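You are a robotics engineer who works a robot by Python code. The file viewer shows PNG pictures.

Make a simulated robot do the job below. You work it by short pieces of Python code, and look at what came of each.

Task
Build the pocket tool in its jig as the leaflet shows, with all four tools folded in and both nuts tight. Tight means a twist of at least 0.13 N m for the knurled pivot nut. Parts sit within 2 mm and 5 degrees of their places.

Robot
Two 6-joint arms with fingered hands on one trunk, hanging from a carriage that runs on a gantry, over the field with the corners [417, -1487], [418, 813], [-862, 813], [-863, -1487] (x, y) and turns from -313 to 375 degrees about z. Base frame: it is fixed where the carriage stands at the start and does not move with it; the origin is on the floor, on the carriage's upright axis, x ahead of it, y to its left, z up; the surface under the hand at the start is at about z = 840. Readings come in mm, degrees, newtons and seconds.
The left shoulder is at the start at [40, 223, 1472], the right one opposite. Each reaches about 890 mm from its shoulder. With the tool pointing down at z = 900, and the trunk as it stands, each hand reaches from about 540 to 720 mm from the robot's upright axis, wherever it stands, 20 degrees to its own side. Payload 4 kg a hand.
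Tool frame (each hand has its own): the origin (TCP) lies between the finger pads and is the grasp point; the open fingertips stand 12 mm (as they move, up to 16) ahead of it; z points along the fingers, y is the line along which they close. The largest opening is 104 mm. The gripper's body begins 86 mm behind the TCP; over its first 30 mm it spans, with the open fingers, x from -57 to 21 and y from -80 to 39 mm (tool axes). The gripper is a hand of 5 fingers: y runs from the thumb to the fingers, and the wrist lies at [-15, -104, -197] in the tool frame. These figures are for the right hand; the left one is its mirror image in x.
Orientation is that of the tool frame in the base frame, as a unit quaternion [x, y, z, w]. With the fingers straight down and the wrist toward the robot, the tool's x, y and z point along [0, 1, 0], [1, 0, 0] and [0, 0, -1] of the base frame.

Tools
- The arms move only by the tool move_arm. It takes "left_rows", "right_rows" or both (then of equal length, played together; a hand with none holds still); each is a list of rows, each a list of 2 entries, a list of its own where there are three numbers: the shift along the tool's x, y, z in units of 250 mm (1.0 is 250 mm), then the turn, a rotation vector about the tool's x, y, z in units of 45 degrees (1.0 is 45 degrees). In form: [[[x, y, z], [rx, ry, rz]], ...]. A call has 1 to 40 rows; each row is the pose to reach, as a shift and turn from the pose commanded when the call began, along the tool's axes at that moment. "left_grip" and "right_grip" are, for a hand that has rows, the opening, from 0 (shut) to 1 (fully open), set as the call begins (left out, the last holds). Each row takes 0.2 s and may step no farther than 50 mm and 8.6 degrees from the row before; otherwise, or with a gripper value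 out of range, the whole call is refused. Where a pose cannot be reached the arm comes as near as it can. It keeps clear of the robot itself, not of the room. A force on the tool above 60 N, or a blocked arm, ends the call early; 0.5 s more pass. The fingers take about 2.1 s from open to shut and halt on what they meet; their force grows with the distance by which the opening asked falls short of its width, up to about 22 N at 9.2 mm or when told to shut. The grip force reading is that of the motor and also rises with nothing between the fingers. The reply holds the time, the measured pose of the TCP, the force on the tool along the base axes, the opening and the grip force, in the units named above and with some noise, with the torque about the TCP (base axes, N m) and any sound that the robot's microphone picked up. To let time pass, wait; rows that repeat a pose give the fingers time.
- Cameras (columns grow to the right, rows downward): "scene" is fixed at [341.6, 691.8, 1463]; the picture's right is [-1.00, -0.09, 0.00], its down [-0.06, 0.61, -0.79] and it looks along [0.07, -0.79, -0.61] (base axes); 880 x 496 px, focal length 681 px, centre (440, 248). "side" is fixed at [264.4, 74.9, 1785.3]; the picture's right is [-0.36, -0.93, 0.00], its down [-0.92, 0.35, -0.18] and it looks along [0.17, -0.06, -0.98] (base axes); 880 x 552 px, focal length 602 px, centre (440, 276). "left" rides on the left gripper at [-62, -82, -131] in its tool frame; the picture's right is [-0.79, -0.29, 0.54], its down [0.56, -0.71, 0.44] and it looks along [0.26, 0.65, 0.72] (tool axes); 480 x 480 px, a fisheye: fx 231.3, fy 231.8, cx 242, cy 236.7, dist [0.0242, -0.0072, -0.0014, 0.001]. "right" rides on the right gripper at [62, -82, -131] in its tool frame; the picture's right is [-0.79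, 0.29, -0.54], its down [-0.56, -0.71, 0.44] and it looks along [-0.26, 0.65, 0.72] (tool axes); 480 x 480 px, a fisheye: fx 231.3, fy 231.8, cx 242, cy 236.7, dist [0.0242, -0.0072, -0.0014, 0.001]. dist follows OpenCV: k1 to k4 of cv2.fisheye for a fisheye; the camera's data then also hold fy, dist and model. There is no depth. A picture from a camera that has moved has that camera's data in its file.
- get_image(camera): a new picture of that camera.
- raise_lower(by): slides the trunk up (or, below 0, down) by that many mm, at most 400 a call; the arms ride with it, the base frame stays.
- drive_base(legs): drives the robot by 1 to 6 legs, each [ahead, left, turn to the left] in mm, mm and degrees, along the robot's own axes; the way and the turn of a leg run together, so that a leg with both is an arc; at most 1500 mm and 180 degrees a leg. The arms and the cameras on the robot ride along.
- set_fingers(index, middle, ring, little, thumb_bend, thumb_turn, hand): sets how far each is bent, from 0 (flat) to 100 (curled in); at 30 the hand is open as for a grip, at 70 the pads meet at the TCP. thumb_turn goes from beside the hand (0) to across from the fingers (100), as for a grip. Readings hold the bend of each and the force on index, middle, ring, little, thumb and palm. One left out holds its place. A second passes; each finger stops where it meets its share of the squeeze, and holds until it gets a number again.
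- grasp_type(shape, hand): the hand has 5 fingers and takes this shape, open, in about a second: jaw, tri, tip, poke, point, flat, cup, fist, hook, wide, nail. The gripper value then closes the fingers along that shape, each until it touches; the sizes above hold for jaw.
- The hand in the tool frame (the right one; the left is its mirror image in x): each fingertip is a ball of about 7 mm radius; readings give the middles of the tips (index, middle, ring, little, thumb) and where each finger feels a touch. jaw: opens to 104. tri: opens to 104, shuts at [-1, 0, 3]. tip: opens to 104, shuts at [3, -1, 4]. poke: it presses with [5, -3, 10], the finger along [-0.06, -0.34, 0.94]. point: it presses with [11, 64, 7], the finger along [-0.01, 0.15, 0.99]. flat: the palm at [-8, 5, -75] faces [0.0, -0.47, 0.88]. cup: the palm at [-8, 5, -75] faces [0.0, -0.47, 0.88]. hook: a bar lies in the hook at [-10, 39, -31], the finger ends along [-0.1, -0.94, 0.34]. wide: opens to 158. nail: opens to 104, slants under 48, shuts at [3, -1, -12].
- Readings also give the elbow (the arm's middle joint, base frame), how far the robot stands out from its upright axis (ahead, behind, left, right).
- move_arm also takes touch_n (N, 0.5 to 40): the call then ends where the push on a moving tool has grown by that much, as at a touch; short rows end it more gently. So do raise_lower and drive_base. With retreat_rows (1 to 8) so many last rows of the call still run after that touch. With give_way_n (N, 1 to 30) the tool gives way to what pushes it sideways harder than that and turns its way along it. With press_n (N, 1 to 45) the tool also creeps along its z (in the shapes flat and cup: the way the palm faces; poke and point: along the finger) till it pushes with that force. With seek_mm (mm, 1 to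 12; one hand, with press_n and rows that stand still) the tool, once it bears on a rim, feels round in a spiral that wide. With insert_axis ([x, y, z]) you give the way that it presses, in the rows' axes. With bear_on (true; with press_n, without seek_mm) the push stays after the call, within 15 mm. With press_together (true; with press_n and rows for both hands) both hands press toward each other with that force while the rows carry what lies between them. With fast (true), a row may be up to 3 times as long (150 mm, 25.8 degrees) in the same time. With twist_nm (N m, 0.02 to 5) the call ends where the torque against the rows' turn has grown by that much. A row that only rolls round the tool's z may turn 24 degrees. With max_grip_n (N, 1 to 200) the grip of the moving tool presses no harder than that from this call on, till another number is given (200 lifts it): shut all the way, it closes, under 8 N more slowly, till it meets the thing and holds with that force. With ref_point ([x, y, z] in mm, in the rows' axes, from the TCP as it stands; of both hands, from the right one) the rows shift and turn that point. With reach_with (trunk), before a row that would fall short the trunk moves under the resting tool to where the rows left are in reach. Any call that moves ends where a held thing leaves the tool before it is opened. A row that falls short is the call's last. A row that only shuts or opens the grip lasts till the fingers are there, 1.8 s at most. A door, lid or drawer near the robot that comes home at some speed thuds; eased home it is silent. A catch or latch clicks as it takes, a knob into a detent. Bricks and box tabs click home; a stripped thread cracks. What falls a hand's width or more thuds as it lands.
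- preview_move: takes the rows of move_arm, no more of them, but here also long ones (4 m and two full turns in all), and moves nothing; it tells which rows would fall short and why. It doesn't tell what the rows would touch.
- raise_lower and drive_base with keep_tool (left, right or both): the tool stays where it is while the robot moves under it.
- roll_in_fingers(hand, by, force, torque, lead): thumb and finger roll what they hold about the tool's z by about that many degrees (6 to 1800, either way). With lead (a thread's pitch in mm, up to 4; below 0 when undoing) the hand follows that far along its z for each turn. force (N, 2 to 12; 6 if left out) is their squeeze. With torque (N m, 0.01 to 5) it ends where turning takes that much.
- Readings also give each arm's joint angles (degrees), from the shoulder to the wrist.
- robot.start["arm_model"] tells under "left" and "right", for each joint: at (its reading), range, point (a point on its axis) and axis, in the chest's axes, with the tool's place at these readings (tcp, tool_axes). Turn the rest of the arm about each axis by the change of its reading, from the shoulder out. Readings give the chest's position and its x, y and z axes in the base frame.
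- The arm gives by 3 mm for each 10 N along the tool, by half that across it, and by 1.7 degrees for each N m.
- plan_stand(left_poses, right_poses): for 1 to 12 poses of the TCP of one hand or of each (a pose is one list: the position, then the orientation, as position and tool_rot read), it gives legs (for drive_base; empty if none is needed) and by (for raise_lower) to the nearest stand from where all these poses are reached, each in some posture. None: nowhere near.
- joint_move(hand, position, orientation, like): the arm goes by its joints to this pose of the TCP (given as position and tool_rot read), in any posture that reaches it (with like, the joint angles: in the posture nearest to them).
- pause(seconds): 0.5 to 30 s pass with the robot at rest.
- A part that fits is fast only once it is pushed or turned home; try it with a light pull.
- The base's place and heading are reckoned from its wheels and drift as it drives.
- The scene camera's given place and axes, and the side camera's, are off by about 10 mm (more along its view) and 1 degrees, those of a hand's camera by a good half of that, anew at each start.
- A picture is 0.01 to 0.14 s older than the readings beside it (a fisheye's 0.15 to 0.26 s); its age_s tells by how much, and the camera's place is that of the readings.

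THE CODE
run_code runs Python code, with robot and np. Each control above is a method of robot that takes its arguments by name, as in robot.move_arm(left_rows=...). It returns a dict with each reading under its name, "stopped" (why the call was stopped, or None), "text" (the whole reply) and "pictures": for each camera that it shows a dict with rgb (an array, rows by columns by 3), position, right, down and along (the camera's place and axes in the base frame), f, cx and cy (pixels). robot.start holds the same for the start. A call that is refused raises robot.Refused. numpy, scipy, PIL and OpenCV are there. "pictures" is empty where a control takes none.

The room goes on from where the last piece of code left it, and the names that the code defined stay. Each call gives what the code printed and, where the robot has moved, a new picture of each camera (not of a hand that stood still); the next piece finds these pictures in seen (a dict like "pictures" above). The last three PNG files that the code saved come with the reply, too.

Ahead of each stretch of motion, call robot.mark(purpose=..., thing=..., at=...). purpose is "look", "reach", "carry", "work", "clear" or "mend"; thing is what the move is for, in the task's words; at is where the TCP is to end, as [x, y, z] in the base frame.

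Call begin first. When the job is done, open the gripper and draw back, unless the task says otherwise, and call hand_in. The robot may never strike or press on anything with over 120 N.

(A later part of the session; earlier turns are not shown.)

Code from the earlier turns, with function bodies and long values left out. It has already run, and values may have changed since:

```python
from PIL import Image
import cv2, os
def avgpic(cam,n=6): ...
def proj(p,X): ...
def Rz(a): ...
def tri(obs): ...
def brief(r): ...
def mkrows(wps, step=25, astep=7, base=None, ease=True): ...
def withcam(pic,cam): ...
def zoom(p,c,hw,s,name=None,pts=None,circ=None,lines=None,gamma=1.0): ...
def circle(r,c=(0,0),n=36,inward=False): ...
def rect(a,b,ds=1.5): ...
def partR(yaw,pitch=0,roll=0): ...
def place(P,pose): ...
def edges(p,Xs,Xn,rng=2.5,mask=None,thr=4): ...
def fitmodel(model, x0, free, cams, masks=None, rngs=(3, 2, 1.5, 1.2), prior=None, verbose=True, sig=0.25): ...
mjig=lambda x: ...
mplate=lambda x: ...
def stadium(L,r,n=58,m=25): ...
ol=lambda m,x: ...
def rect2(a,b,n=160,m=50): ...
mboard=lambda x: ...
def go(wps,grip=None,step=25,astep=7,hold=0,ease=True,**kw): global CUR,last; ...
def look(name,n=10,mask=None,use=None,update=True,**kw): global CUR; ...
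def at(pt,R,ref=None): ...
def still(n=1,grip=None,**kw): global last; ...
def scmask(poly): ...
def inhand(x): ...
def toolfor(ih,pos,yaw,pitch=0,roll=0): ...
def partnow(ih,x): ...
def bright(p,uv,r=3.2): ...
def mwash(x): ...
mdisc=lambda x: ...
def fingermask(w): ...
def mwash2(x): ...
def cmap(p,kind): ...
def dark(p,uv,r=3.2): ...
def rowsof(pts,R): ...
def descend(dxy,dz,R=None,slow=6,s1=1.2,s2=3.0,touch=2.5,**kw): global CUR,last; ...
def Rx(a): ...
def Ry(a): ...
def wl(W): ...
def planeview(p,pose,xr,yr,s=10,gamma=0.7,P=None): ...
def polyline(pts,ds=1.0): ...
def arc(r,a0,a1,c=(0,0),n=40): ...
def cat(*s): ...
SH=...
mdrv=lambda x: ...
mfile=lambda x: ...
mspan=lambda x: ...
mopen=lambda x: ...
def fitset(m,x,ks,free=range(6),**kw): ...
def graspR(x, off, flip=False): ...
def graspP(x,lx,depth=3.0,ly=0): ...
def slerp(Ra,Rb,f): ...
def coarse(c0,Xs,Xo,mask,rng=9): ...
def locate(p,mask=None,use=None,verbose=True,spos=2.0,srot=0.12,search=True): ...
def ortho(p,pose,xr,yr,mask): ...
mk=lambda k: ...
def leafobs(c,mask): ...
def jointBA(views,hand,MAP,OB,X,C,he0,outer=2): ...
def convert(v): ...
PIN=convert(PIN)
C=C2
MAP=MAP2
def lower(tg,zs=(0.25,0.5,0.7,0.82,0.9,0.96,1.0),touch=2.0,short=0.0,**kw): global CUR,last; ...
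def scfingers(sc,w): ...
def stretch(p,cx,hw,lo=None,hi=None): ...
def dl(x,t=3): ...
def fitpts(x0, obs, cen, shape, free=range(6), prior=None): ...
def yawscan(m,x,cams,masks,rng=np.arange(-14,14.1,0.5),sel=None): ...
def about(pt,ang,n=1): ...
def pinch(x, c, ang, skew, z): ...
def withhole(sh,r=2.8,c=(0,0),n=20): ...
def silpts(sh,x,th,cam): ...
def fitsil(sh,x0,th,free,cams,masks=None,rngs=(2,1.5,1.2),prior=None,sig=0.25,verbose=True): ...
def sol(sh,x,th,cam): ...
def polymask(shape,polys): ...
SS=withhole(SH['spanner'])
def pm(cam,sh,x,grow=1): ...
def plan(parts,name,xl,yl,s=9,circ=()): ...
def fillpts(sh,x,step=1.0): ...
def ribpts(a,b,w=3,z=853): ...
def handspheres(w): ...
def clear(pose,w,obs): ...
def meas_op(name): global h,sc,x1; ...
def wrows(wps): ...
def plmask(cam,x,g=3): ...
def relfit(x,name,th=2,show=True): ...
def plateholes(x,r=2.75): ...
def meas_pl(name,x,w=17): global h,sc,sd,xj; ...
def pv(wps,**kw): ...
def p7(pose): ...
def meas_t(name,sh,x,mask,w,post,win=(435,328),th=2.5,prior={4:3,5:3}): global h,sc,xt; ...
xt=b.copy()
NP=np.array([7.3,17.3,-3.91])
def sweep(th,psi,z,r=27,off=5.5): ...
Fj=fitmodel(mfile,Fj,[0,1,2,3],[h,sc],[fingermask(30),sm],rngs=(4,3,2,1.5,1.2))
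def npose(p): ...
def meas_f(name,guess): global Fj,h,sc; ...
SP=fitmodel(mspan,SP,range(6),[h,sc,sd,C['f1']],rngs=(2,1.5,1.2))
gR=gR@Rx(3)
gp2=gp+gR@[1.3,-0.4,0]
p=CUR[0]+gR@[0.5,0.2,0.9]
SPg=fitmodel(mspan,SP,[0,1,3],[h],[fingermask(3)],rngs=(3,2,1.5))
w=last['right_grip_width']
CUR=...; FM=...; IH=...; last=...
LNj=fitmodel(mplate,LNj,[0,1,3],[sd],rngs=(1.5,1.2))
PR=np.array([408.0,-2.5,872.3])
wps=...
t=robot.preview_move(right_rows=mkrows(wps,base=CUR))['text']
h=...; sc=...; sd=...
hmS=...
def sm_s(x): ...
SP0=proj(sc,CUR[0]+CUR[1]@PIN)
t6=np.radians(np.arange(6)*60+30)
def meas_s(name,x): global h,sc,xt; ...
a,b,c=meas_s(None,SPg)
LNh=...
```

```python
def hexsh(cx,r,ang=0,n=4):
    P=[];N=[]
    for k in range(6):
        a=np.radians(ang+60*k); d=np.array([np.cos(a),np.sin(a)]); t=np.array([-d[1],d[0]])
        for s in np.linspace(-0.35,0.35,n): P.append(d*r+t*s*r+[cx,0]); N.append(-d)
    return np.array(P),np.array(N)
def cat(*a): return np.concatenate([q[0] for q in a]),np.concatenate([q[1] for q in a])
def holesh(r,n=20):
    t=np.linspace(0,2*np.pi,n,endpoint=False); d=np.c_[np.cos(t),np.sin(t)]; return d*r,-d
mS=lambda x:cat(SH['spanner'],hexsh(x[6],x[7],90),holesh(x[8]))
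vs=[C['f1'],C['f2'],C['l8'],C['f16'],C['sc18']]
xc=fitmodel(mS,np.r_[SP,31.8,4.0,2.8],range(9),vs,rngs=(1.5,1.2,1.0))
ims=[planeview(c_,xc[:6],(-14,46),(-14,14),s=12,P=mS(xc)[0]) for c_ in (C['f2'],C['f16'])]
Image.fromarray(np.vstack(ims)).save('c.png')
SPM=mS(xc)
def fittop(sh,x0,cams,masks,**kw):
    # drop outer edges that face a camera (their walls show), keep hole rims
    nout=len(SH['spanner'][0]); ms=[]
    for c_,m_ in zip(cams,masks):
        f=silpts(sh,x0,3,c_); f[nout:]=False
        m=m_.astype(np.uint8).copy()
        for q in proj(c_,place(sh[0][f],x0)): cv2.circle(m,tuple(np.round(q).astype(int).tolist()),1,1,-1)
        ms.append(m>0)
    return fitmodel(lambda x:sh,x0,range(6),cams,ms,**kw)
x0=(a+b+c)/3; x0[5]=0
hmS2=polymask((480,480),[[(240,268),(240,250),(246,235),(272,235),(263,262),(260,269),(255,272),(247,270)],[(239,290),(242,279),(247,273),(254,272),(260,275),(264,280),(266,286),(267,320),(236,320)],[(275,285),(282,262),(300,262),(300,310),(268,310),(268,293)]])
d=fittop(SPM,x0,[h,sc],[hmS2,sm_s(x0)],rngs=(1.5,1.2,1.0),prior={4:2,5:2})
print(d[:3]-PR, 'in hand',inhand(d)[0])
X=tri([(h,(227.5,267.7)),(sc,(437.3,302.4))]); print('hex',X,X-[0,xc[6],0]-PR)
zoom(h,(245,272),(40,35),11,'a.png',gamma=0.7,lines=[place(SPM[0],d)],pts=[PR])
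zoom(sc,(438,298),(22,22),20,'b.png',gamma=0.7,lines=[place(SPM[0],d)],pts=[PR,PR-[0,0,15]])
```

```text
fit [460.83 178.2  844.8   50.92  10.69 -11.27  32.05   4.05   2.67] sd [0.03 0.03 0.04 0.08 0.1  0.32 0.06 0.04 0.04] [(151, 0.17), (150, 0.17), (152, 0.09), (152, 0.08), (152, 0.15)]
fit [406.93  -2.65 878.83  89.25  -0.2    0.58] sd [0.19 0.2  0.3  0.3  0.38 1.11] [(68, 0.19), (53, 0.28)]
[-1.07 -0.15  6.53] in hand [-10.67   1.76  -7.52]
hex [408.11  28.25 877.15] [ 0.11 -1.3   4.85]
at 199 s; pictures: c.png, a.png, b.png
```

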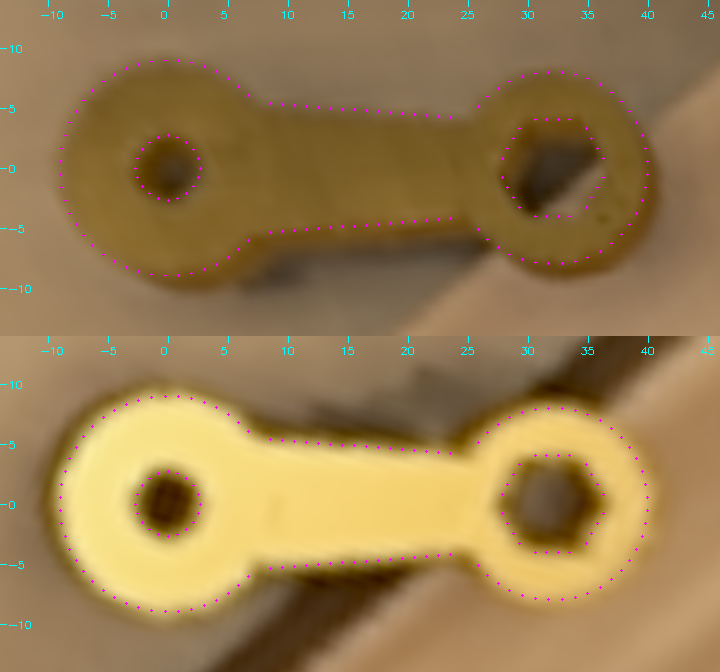

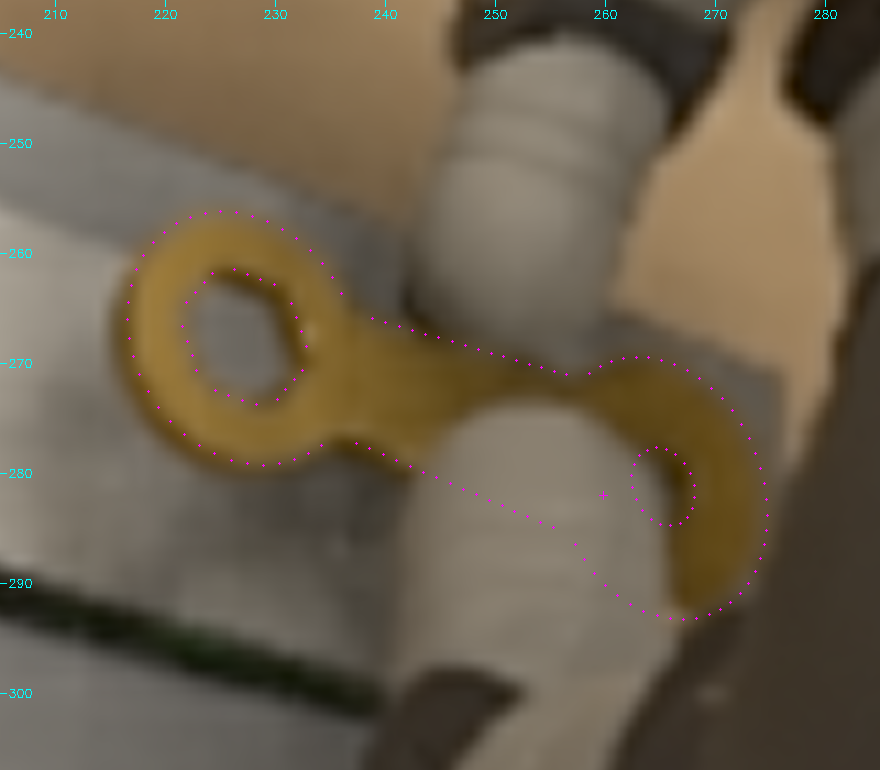

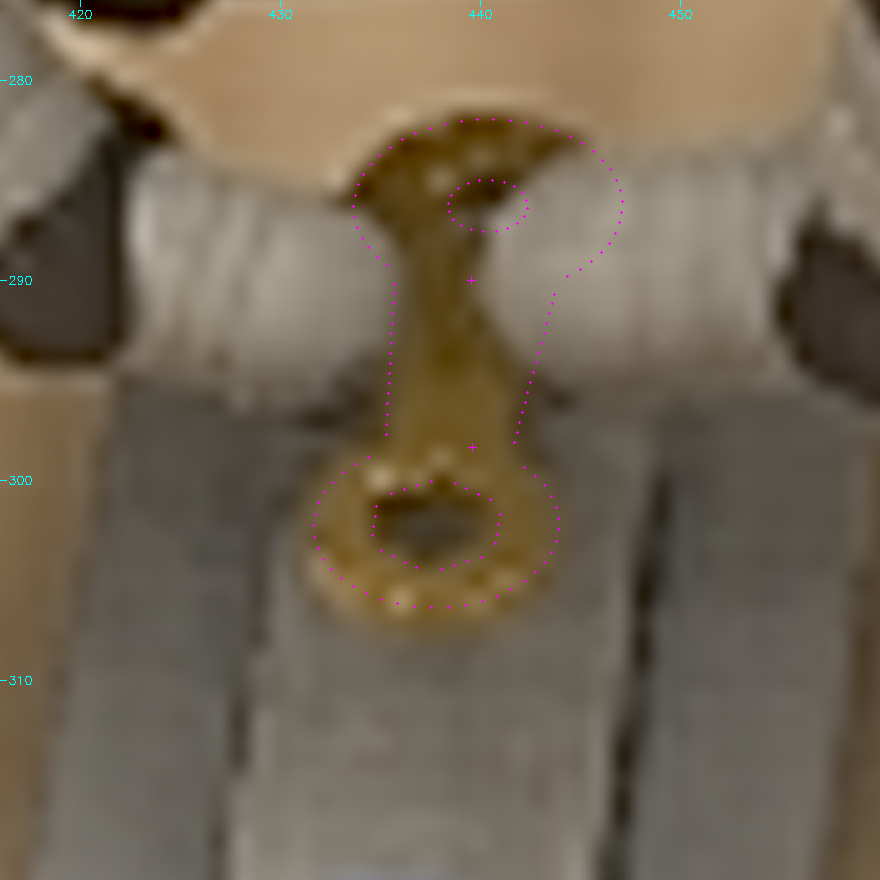

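```python
xt=np.array([407.6,-3.5,877.6,89.4,0.2,0.5]); IH=inhand(xt); print(IH[0])
tg=toolfor(IH,[408.1,-2.5,876.0],89.9,0,0)
last=robot.move_arm(right_rows=wrows([tg,tg,tg])); brief(last); CUR=[tg[0],tg[1]]
def meas_s(name):
    global h,sc
    h=look(name,12,FM); sc=withcam(avgpic('scene',16),C['scene'])
    x=partnow(IH,xt); print('by hand cam',x,x[:3]-PR)
    y=fittop(SPM,x,[h,sc],[hmS2,sm_s(x)],rngs=(1.5,1.2,1.0),prior={4:2,5:2})
    zoom(h,(245,272),(40,35),11,'a.png',gamma=0.7,lines=[place(SPM[0],x)],pts=[PR])
    zoom(sc,(438,300),(22,22),20,'b.png',gamma=0.7,lines=[place(SPM[0],x)],pts=[PR,PR-[0,0,15]])
    return x,y
x,y=meas_s('s5')
```

```text
[-11.31   2.67  -6.32]
t 199.8 pos [409.7  10.9 869.6] rpy [ -0.75   1.46 -13.98] F [-0.1, -0.4, -0.7] [0.46, -0.01, 0.02] T [-0.01, 0.0, 0.0] w 3.2 gf 6.0 ff [5.3, 0.1, 0.1, 0.0, 5.4, 0.0] stopped None
   tips [7.2, 8.1, -11.5] [-0.1, -11.4, -13.6] q [-13.6, 32.5, 0.0, 83.7, 23.0, -36.4, 16.1]
   >> right joints allow a turn about the tool's z of: [150.0, -90.0]
loc d [-0.55 -0.12  0.64 -0.02 -0.03  0.09] sd [0.33 0.25 0.2 ] n 415 med 0.12 tool [408.39   9.64 869.45] [ -0.8    1.51 -14.06]
   seen - expected [ 0.3   0.53 -0.22] [-0.37 -0.03  0.06]
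by hand cam [408.41  -1.93 875.85  89.96  -0.37  -0.03] [0.41 0.57 3.55]
fit [407.95  -1.47 876.42  89.61  -0.9   -0.69] sd [0.19 0.2  0.28 0.34 0.38 1.14] [(66, 0.17), (56, 0.29)]
at 200 s; pictures: scene, side, a.png, b.png
```

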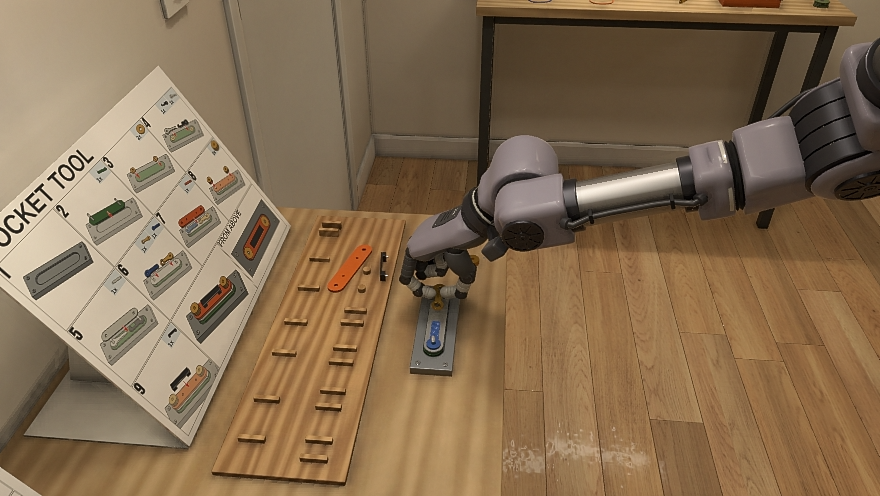

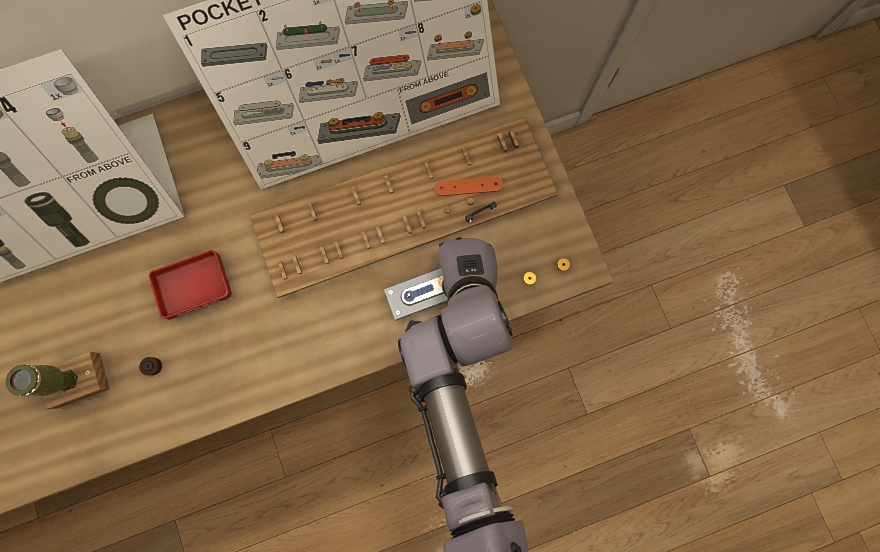

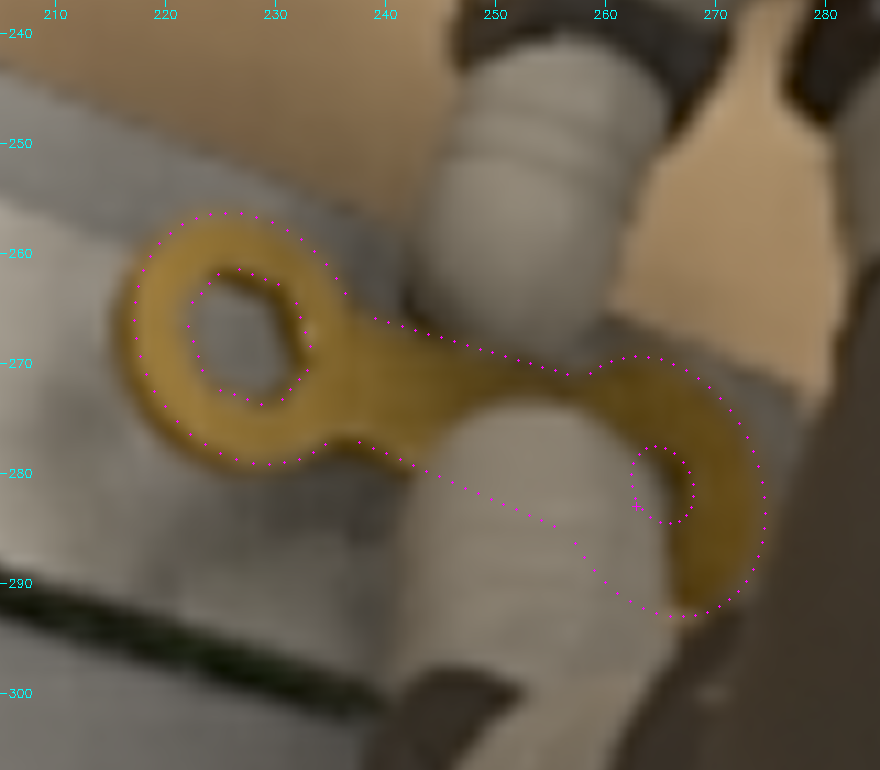

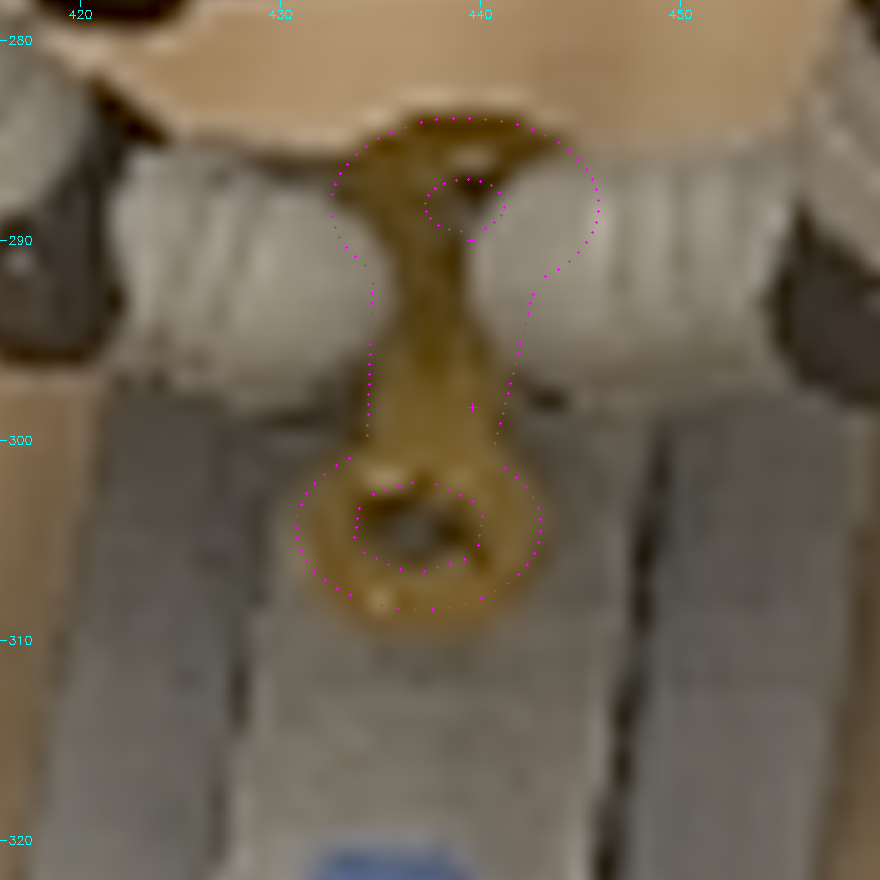

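```python
R=CUR[1].copy(); p0=CUR[0].copy()
pts=[p0+[-0.1,-0.4,-z] for z in (0.8,1.8,2.9,4,5.2,6.5,8,8,8)]
last=robot.move_arm(right_rows=rowsof(pts,R),touch_n=3); brief(last); CUR=[pts[-1],R]
x,y=meas_s('s6')
```

```text
t 201.8 pos [410.2  11.  862.2] rpy [ -0.57   1.32 -14.07] F [0.1, 0.0, -1.1] [0.2, -0.09, -0.03] T [0.01, 0.04, 0.03] w 3.2 gf 6.1 ff [5.5, 0.0, 0.1, 0.1, 5.4, 0.1] stopped None
   tips [7.2, 8.1, -11.5] [-0.1, -11.4, -13.6] q [-12.8, 31.7, 0.0, 82.0, 23.2, -35.7, 15.0]
   >> right joints allow a turn about the tool's z of: [150.0, -90.0]
loc d [ 0.25  0.78 -0.84  0.01 -0.08 -0.04] sd [0.32 0.24 0.19] n 415 med 0.12 tool [409.54   9.38 862.8 ] [ -0.7    1.45 -14.04]
   seen - expected [1.25 0.14 1.35] [ 0.08 -0.08  0.03]
by hand cam [409.56  -2.2  869.18  89.99  -0.29  -0.11] [ 1.56  0.3  -3.12]
fit [409.21  -1.62 869.79  89.94  -0.92  -0.24] sd [0.21 0.18 0.27 0.35 0.36 1.12] [(60, 0.13), (53, 0.16)]
at 202 s; pictures: scene, right, side, a.png, b.png
```

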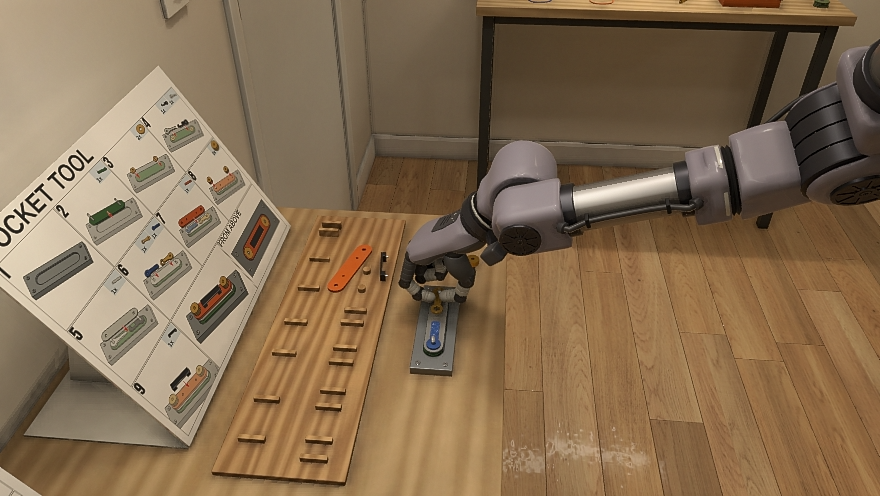

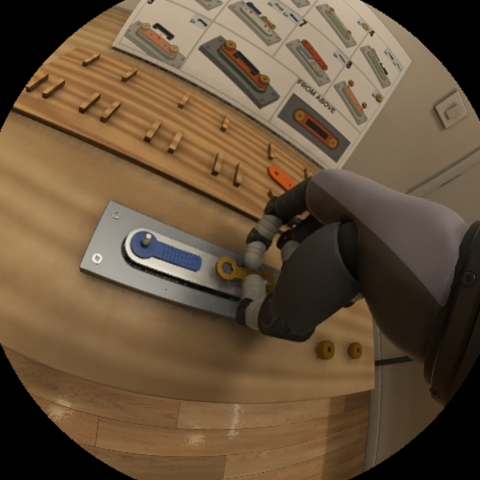

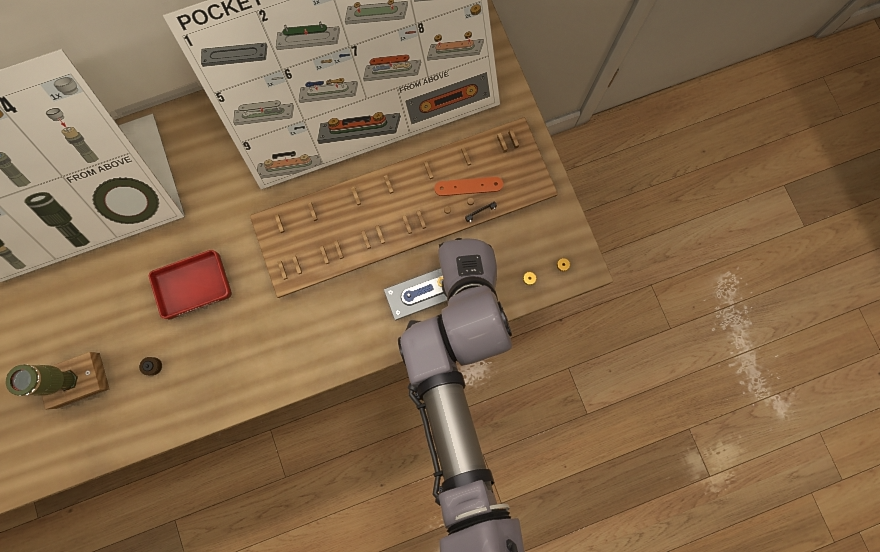

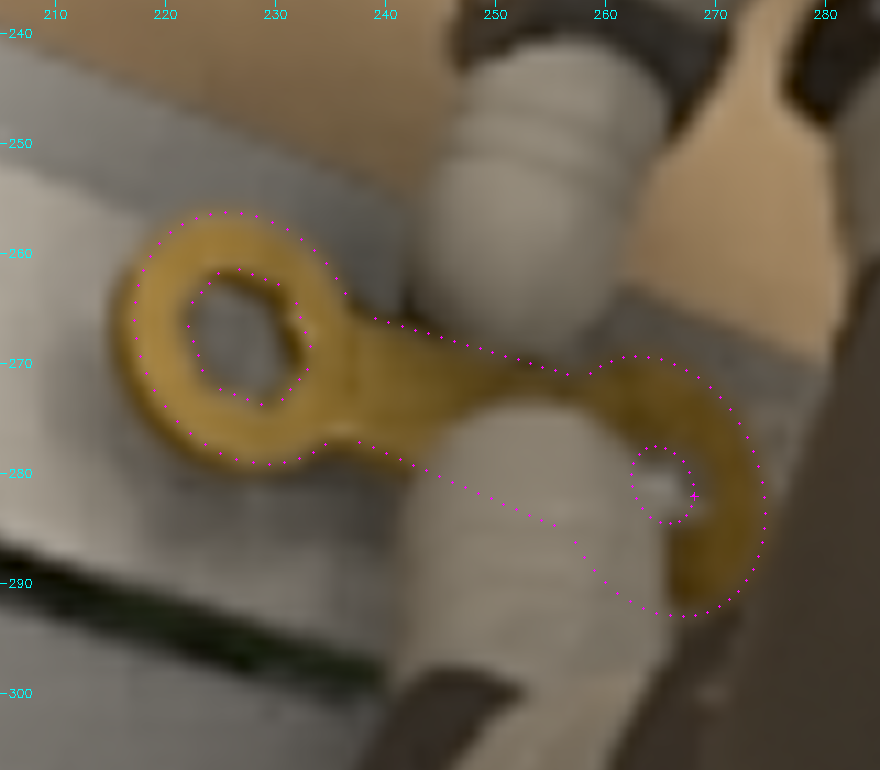

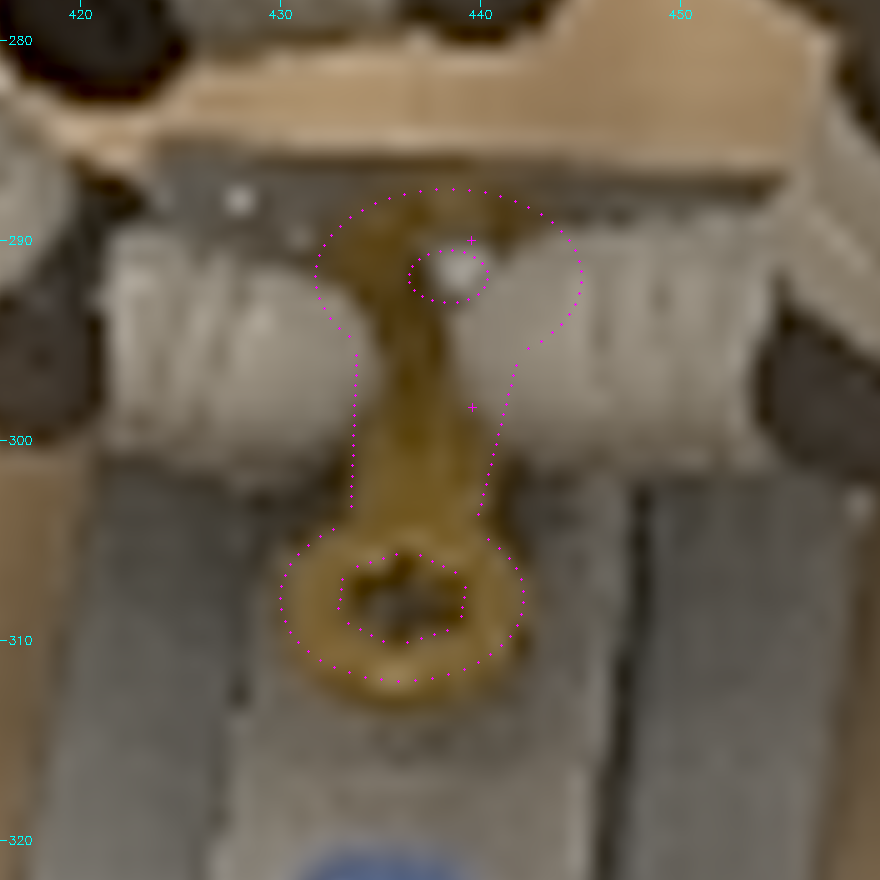

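```python
R=CUR[1].copy(); p0=CUR[0].copy()
pts=[p0+[-0.9,0.1,-z] for z in (0.6,2,3.6,5.2,6.6,7.6,8.1,8.1,8.1)]
last=robot.move_arm(right_rows=rowsof(pts,R),touch_n=3); brief(last); CUR=[pts[-1],R]
x,y=meas_s('s7')
```

```text
t 203.5 pos [407.1  10.7 856.9] rpy [ -0.66   1.39 -14.07] F [-0.3, -1.1, -0.2]  T [-0.01, 0.03, 0.0] w 0.2 gf 5.7 ff [0.1, 0.0, 0.0, 0.0, 0.0, 0.0] stopped stopped in row 6 (right hand): the held thing left the tool; the commanded pose is now the measured one
   tips [5.9, 2.6, -13.1] [0.2, -6.2, -14.4] q [-12.4, 31.2, 0.0, 80.7, 23.3, -34.9, 14.1]
   >> right joints allow a turn about the tool's z of: [140.0, -90.0]
   >> stopped in row 6 (right hand): the held thing left the tool; the commanded pose is now the measured one
loc d [-0.34 -0.27  0.45 -0.01 -0.11  0.04] sd [0.32 0.23 0.19] n 409 med 0.13 tool [408.53   9.16 857.06] [ -0.68   1.57 -14.  ]
   seen - expected [-0.11 -0.32  2.36] [0.05 0.11 0.04]
by hand cam [408.57  -2.43 863.43  90.03  -0.24   0.  ] [ 0.57  0.07 -8.87]
fit [408.29  -2.16 862.35  91.35   1.24  -0.71] sd [0.23 0.26 0.34 0.43 0.46 1.49] [(45, 0.3), (46, 0.39)]
at 203 s; pictures: scene, right, side, a.png, b.png
```

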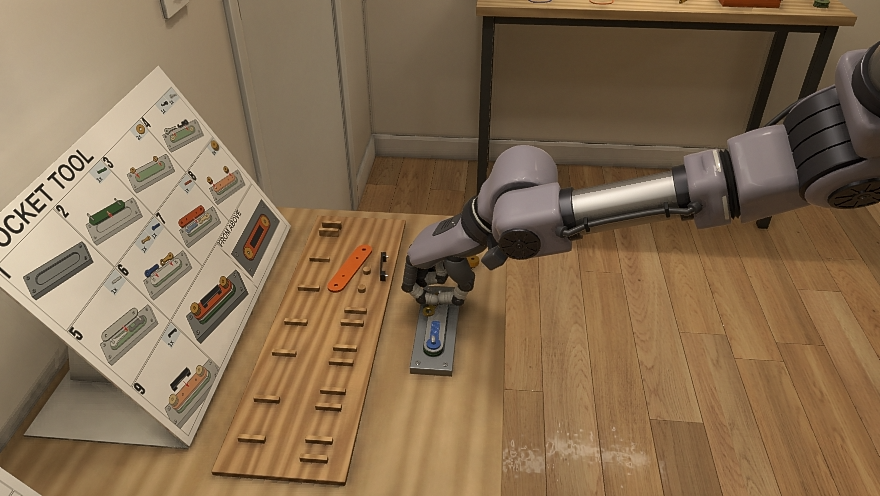

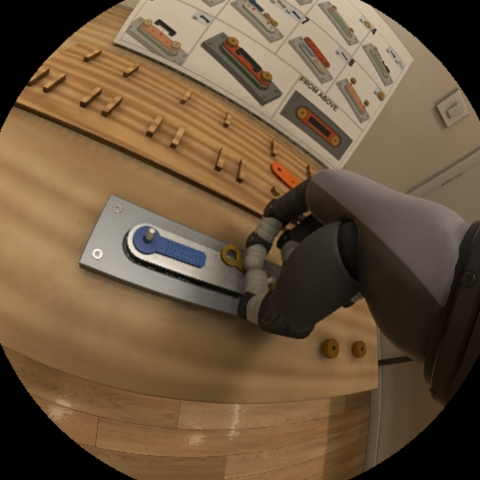

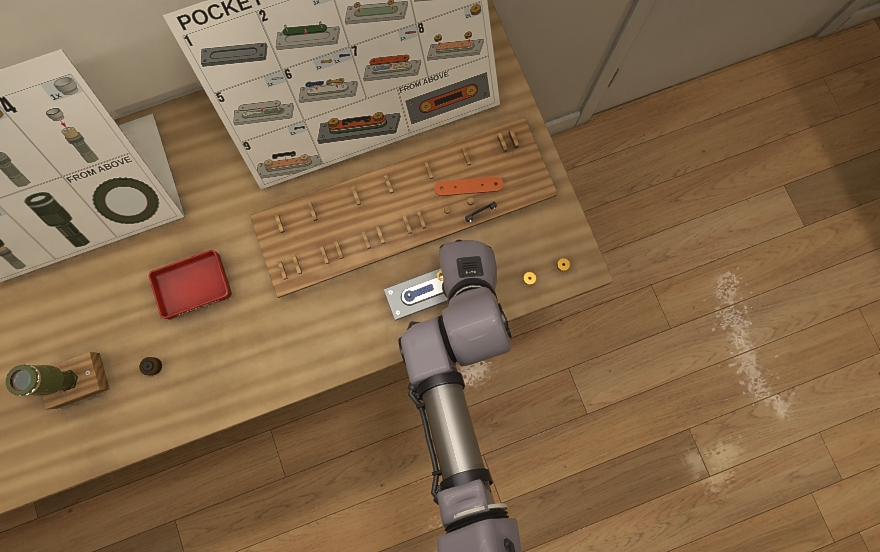

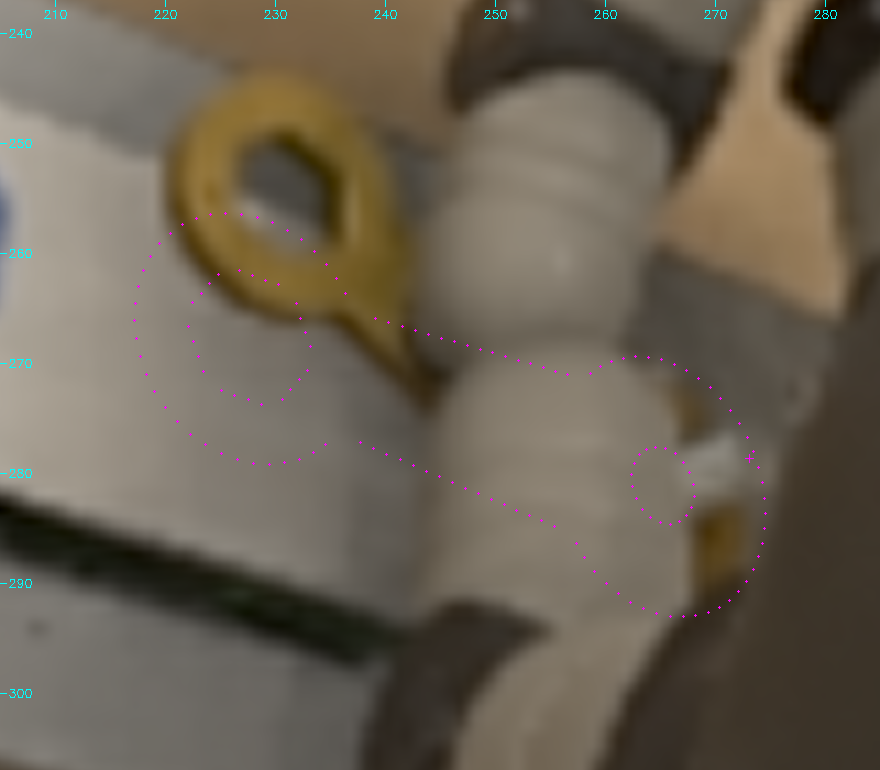

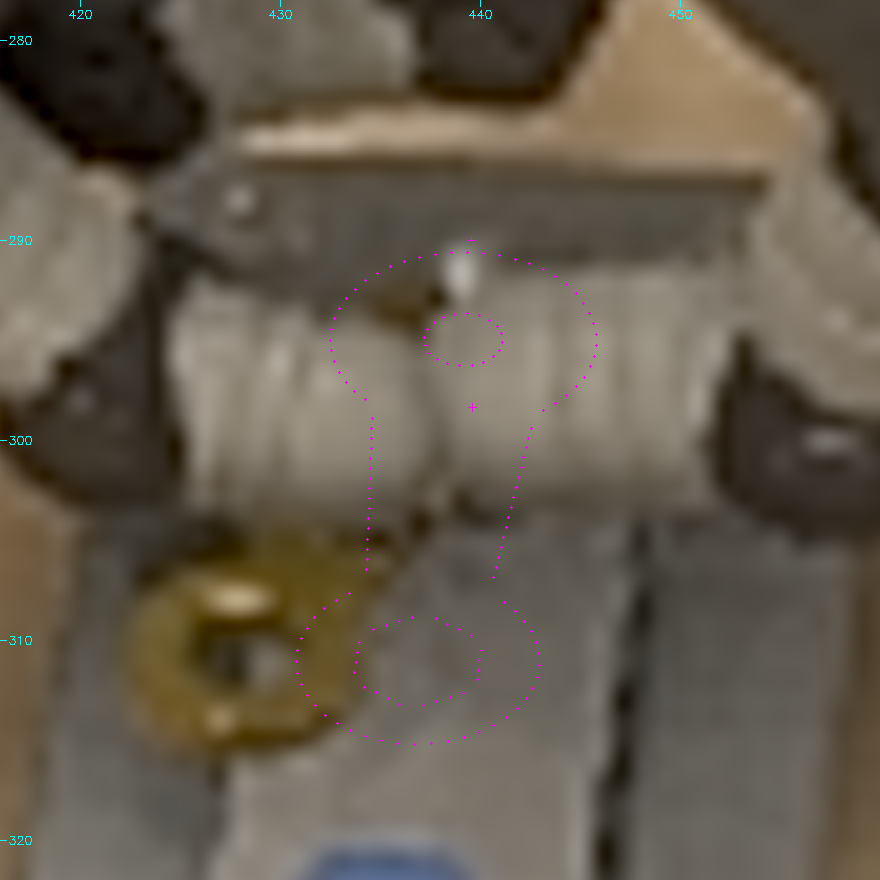

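```python
robot.mark(purpose='mend',thing='spanner (swung out; fold it in)',at=(CUR[0]+[5,14,0]).tolist())
R=CUR[1].copy(); p0=CUR[0].copy()
last=robot.move_arm(right_rows=rowsof([p0+[0,0,4]],R)); brief(last); CUR=[p0+[0,0,4],R]
pts=[npose([428,20,866])[0],npose([433,27,865.5])[0]]; pts+=pts[-1:]*2
last=robot.move_arm(right_rows=rowsof(pts,R),right_grip=30/104); brief(last); CUR=[pts[-1],R]
Sj=np.array([408.5,-2.3,860.6,70,0,0])
def meas_sp(name,guess,rngs=(4,3,2,1.5,1.2)):
    global h,sc,Sj
    h=look(name,10,fingermask(30)); sc=withcam(avgpic('scene',12),C['scene']); print('nail',CUR[0]+CUR[1]@NP)
    sm=scfingers(sc,30); Sj[3]=guess
    Sj=fitmodel(lambda x:SPM,Sj,[0,1,2,3],[h,sc],[fingermask(30),sm],rngs=rngs,prior={0:0.7,1:0.7,2:1})
    zoom(h,(245,270),(55,50),8,'a.png',gamma=0.7,lines=[place(SPM[0],Sj)],pts=[CUR[0]+CUR[1]@NP])
    zoom(sc,(438,308),(34,32),14,'b.png',gamma=0.7,lines=[place(SPM[0],Sj)])
meas_sp('s8',70)
```

```text
t 204.1 pos [408.6   9.8 860.1] rpy [ -0.59   1.48 -13.98] F [0.7, 0.3, 0.1]  T [-0.05, 0.01, 0.01] w 0.2 gf 6.2 ff [0.0, 0.1, 0.1, 0.0, 0.0, 0.0] stopped None
   tips [5.9, 2.6, -13.1] [0.6, -6.0, -13.5] q [-12.8, 31.6, 0.0, 81.7, 23.2, -35.4, 14.8]
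   >> right joints allow a turn about the tool's z of: [150.0, -90.0]
t 205.0 pos [415.4  24.2 862.8] rpy [ -0.59   1.48 -13.98] F [0.2, -0.6, -0.6] [0.03, 0.01, 0.28] T [0.02, -0.02, 0.02] w 29.5 gf 0.0 ff [0.0, 0.1, 0.0, 0.0, 0.0, 0.0] stopped None
   tips [8.2, 21.5, -12.2] [-0.3, -22.7, -13.4] q [-12.1, 29.9, 0.0, 82.8, 20.8, -37.0, 15.7]
   >> right joints allow a turn about the tool's z of: [150.0, -90.0]
loc d [ 0.29  0.31  0.22 -0.01 -0.03  0.12] sd [0.31 0.25 0.21] n 396 med 0.16 tool [414.88  22.87 862.62] [ -0.7    1.51 -14.09]
   seen - expected [ 0.54 -1.22  0.47] [-0.03 -0.06 -0.1 ]
nail [433.54  25.76 865.99]
fit [408.45  -2.65 860.9   68.15   0.     0.  ] sd [0.14 0.16 0.21 0.29] [(88, 0.2), (137, 0.2)]
at 205 s; pictures: scene, right, side, a.png, b.png
```

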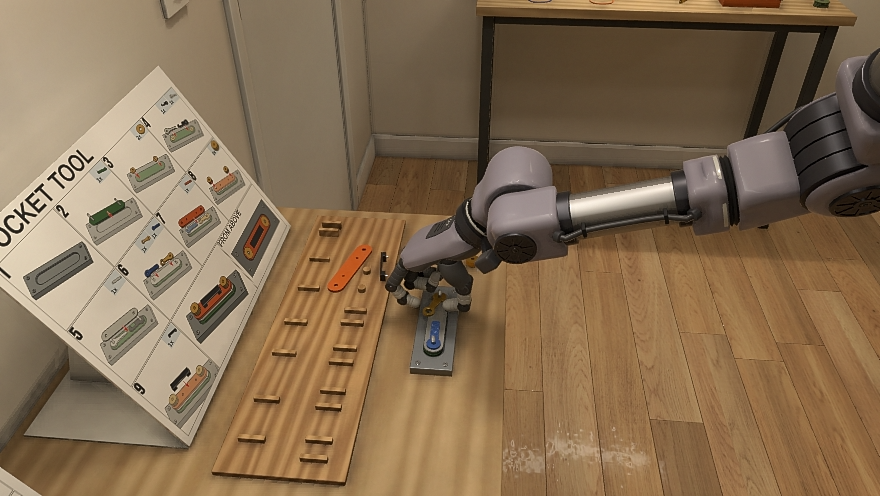

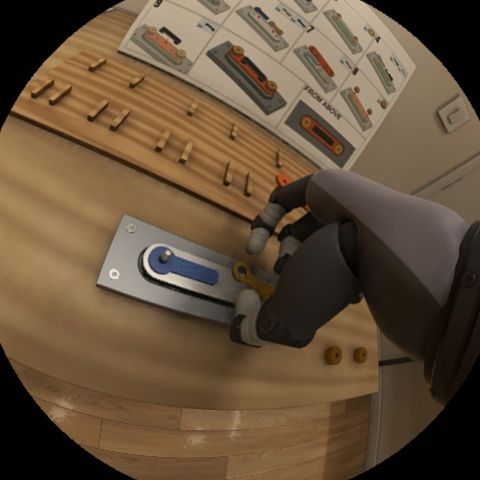

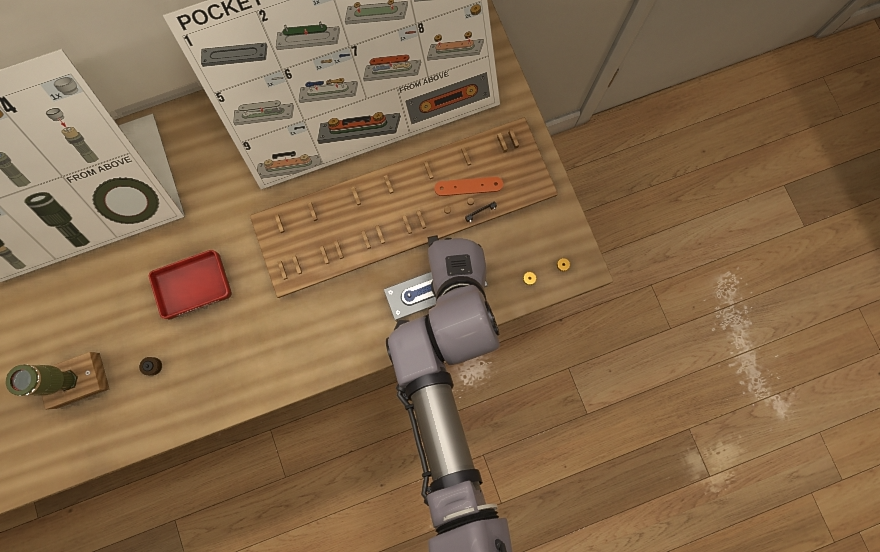

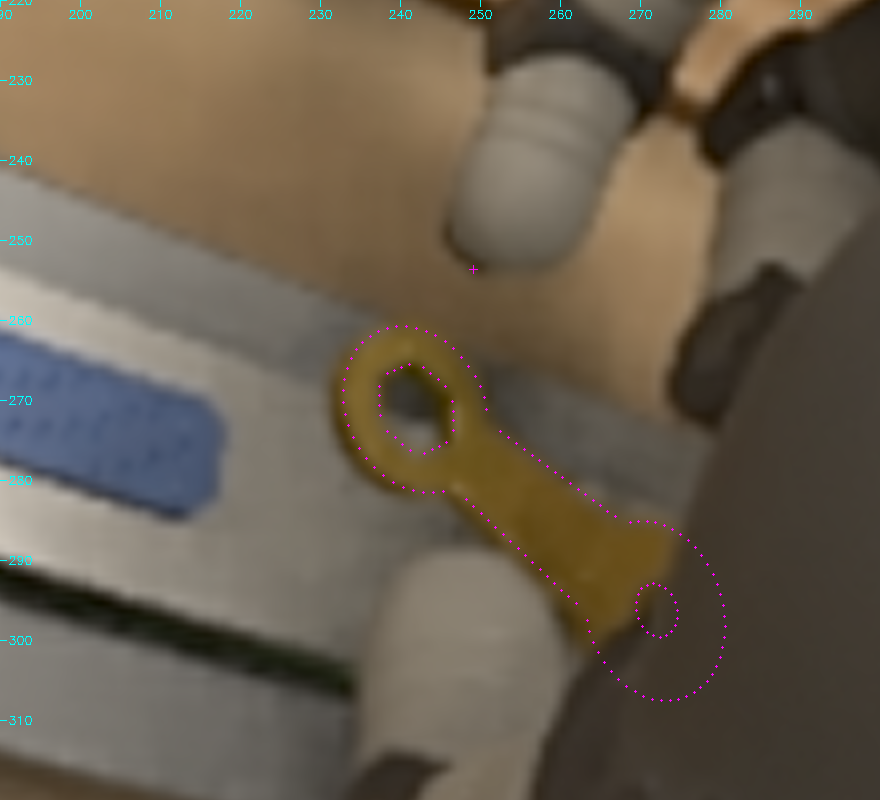

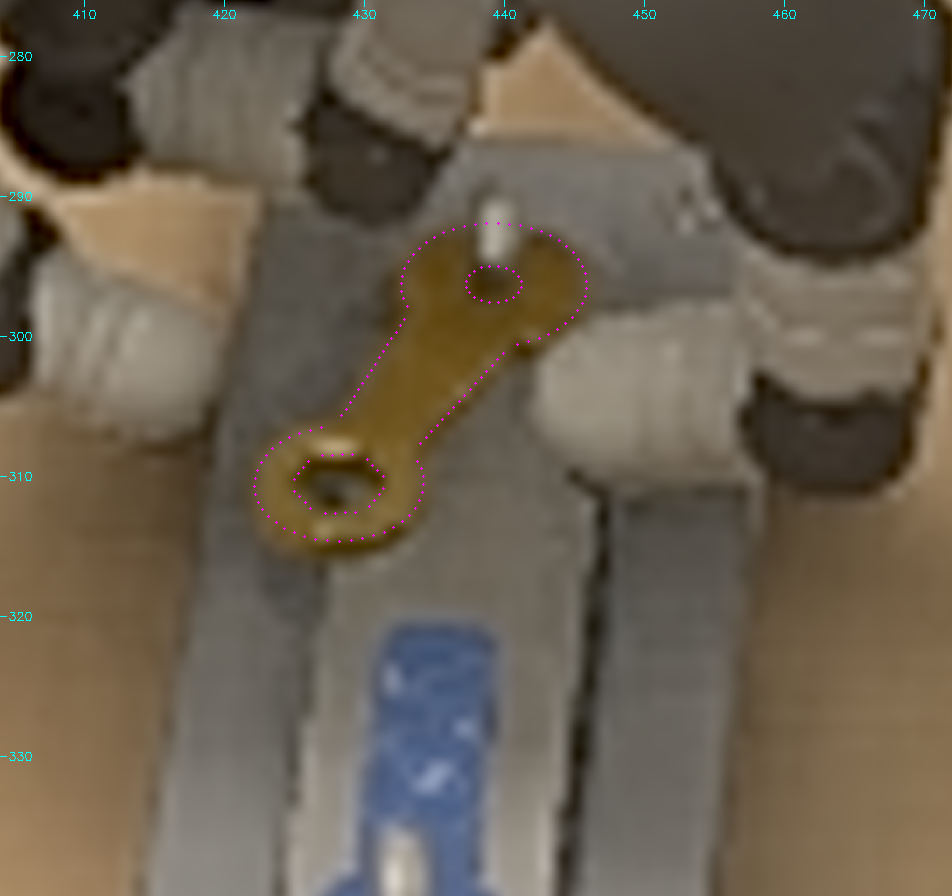

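```python
R=CUR[1].copy()
pts=[npose(p)[0] for p in ([433,28,863],[432.5,28.5,860],[431.5,28.7,858.4],[429,28.7,858.1],[427,28.7,858.1],[427,28.7,858.1],[427,28.7,858.1])]
last=robot.move_arm(right_rows=rowsof(pts,R),touch_n=2.5); brief(last); CUR=[pts[-1],R]
meas_sp('s9',70)
```

```text
t 206.6 pos [407.8  28.3 852.6] rpy [ -0.73   1.3  -13.98] F [0.2, -0.6, 0.7] [0.29, 0.49, -0.33] T [-0.04, 0.01, 0.0] w 30.2 gf 0.1 ff [0.0, 0.0, 0.0, 0.0, 0.0, 0.0] stopped None
   tips [8.2, 21.5, -12.2] [-0.3, -22.7, -13.4] q [-13.0, 29.1, 0.0, 82.2, 20.0, -35.6, 15.7]
   >> right joints allow a turn about the tool's z of: [150.0, -90.0]
loc d [ 1.28 -0.08  0.82 -0.03 -0.1   0.05] sd [0.29 0.23 0.23] n 387 med 0.14 tool [407.18  26.62 853.78] [ -0.75   1.49 -14.08]
   seen - expected [-1.16  0.81 -0.96] [-0.06 -0.01  0.01]
nail [425.84  29.52 857.14]
fit [407.25  -2.59 860.8   70.52   0.     0.  ] sd [0.21 0.19 0.27 0.42] [(66, 0.11), (66, 0.14)]
at 210 s; pictures: scene, right, side, a.png, b.png
```

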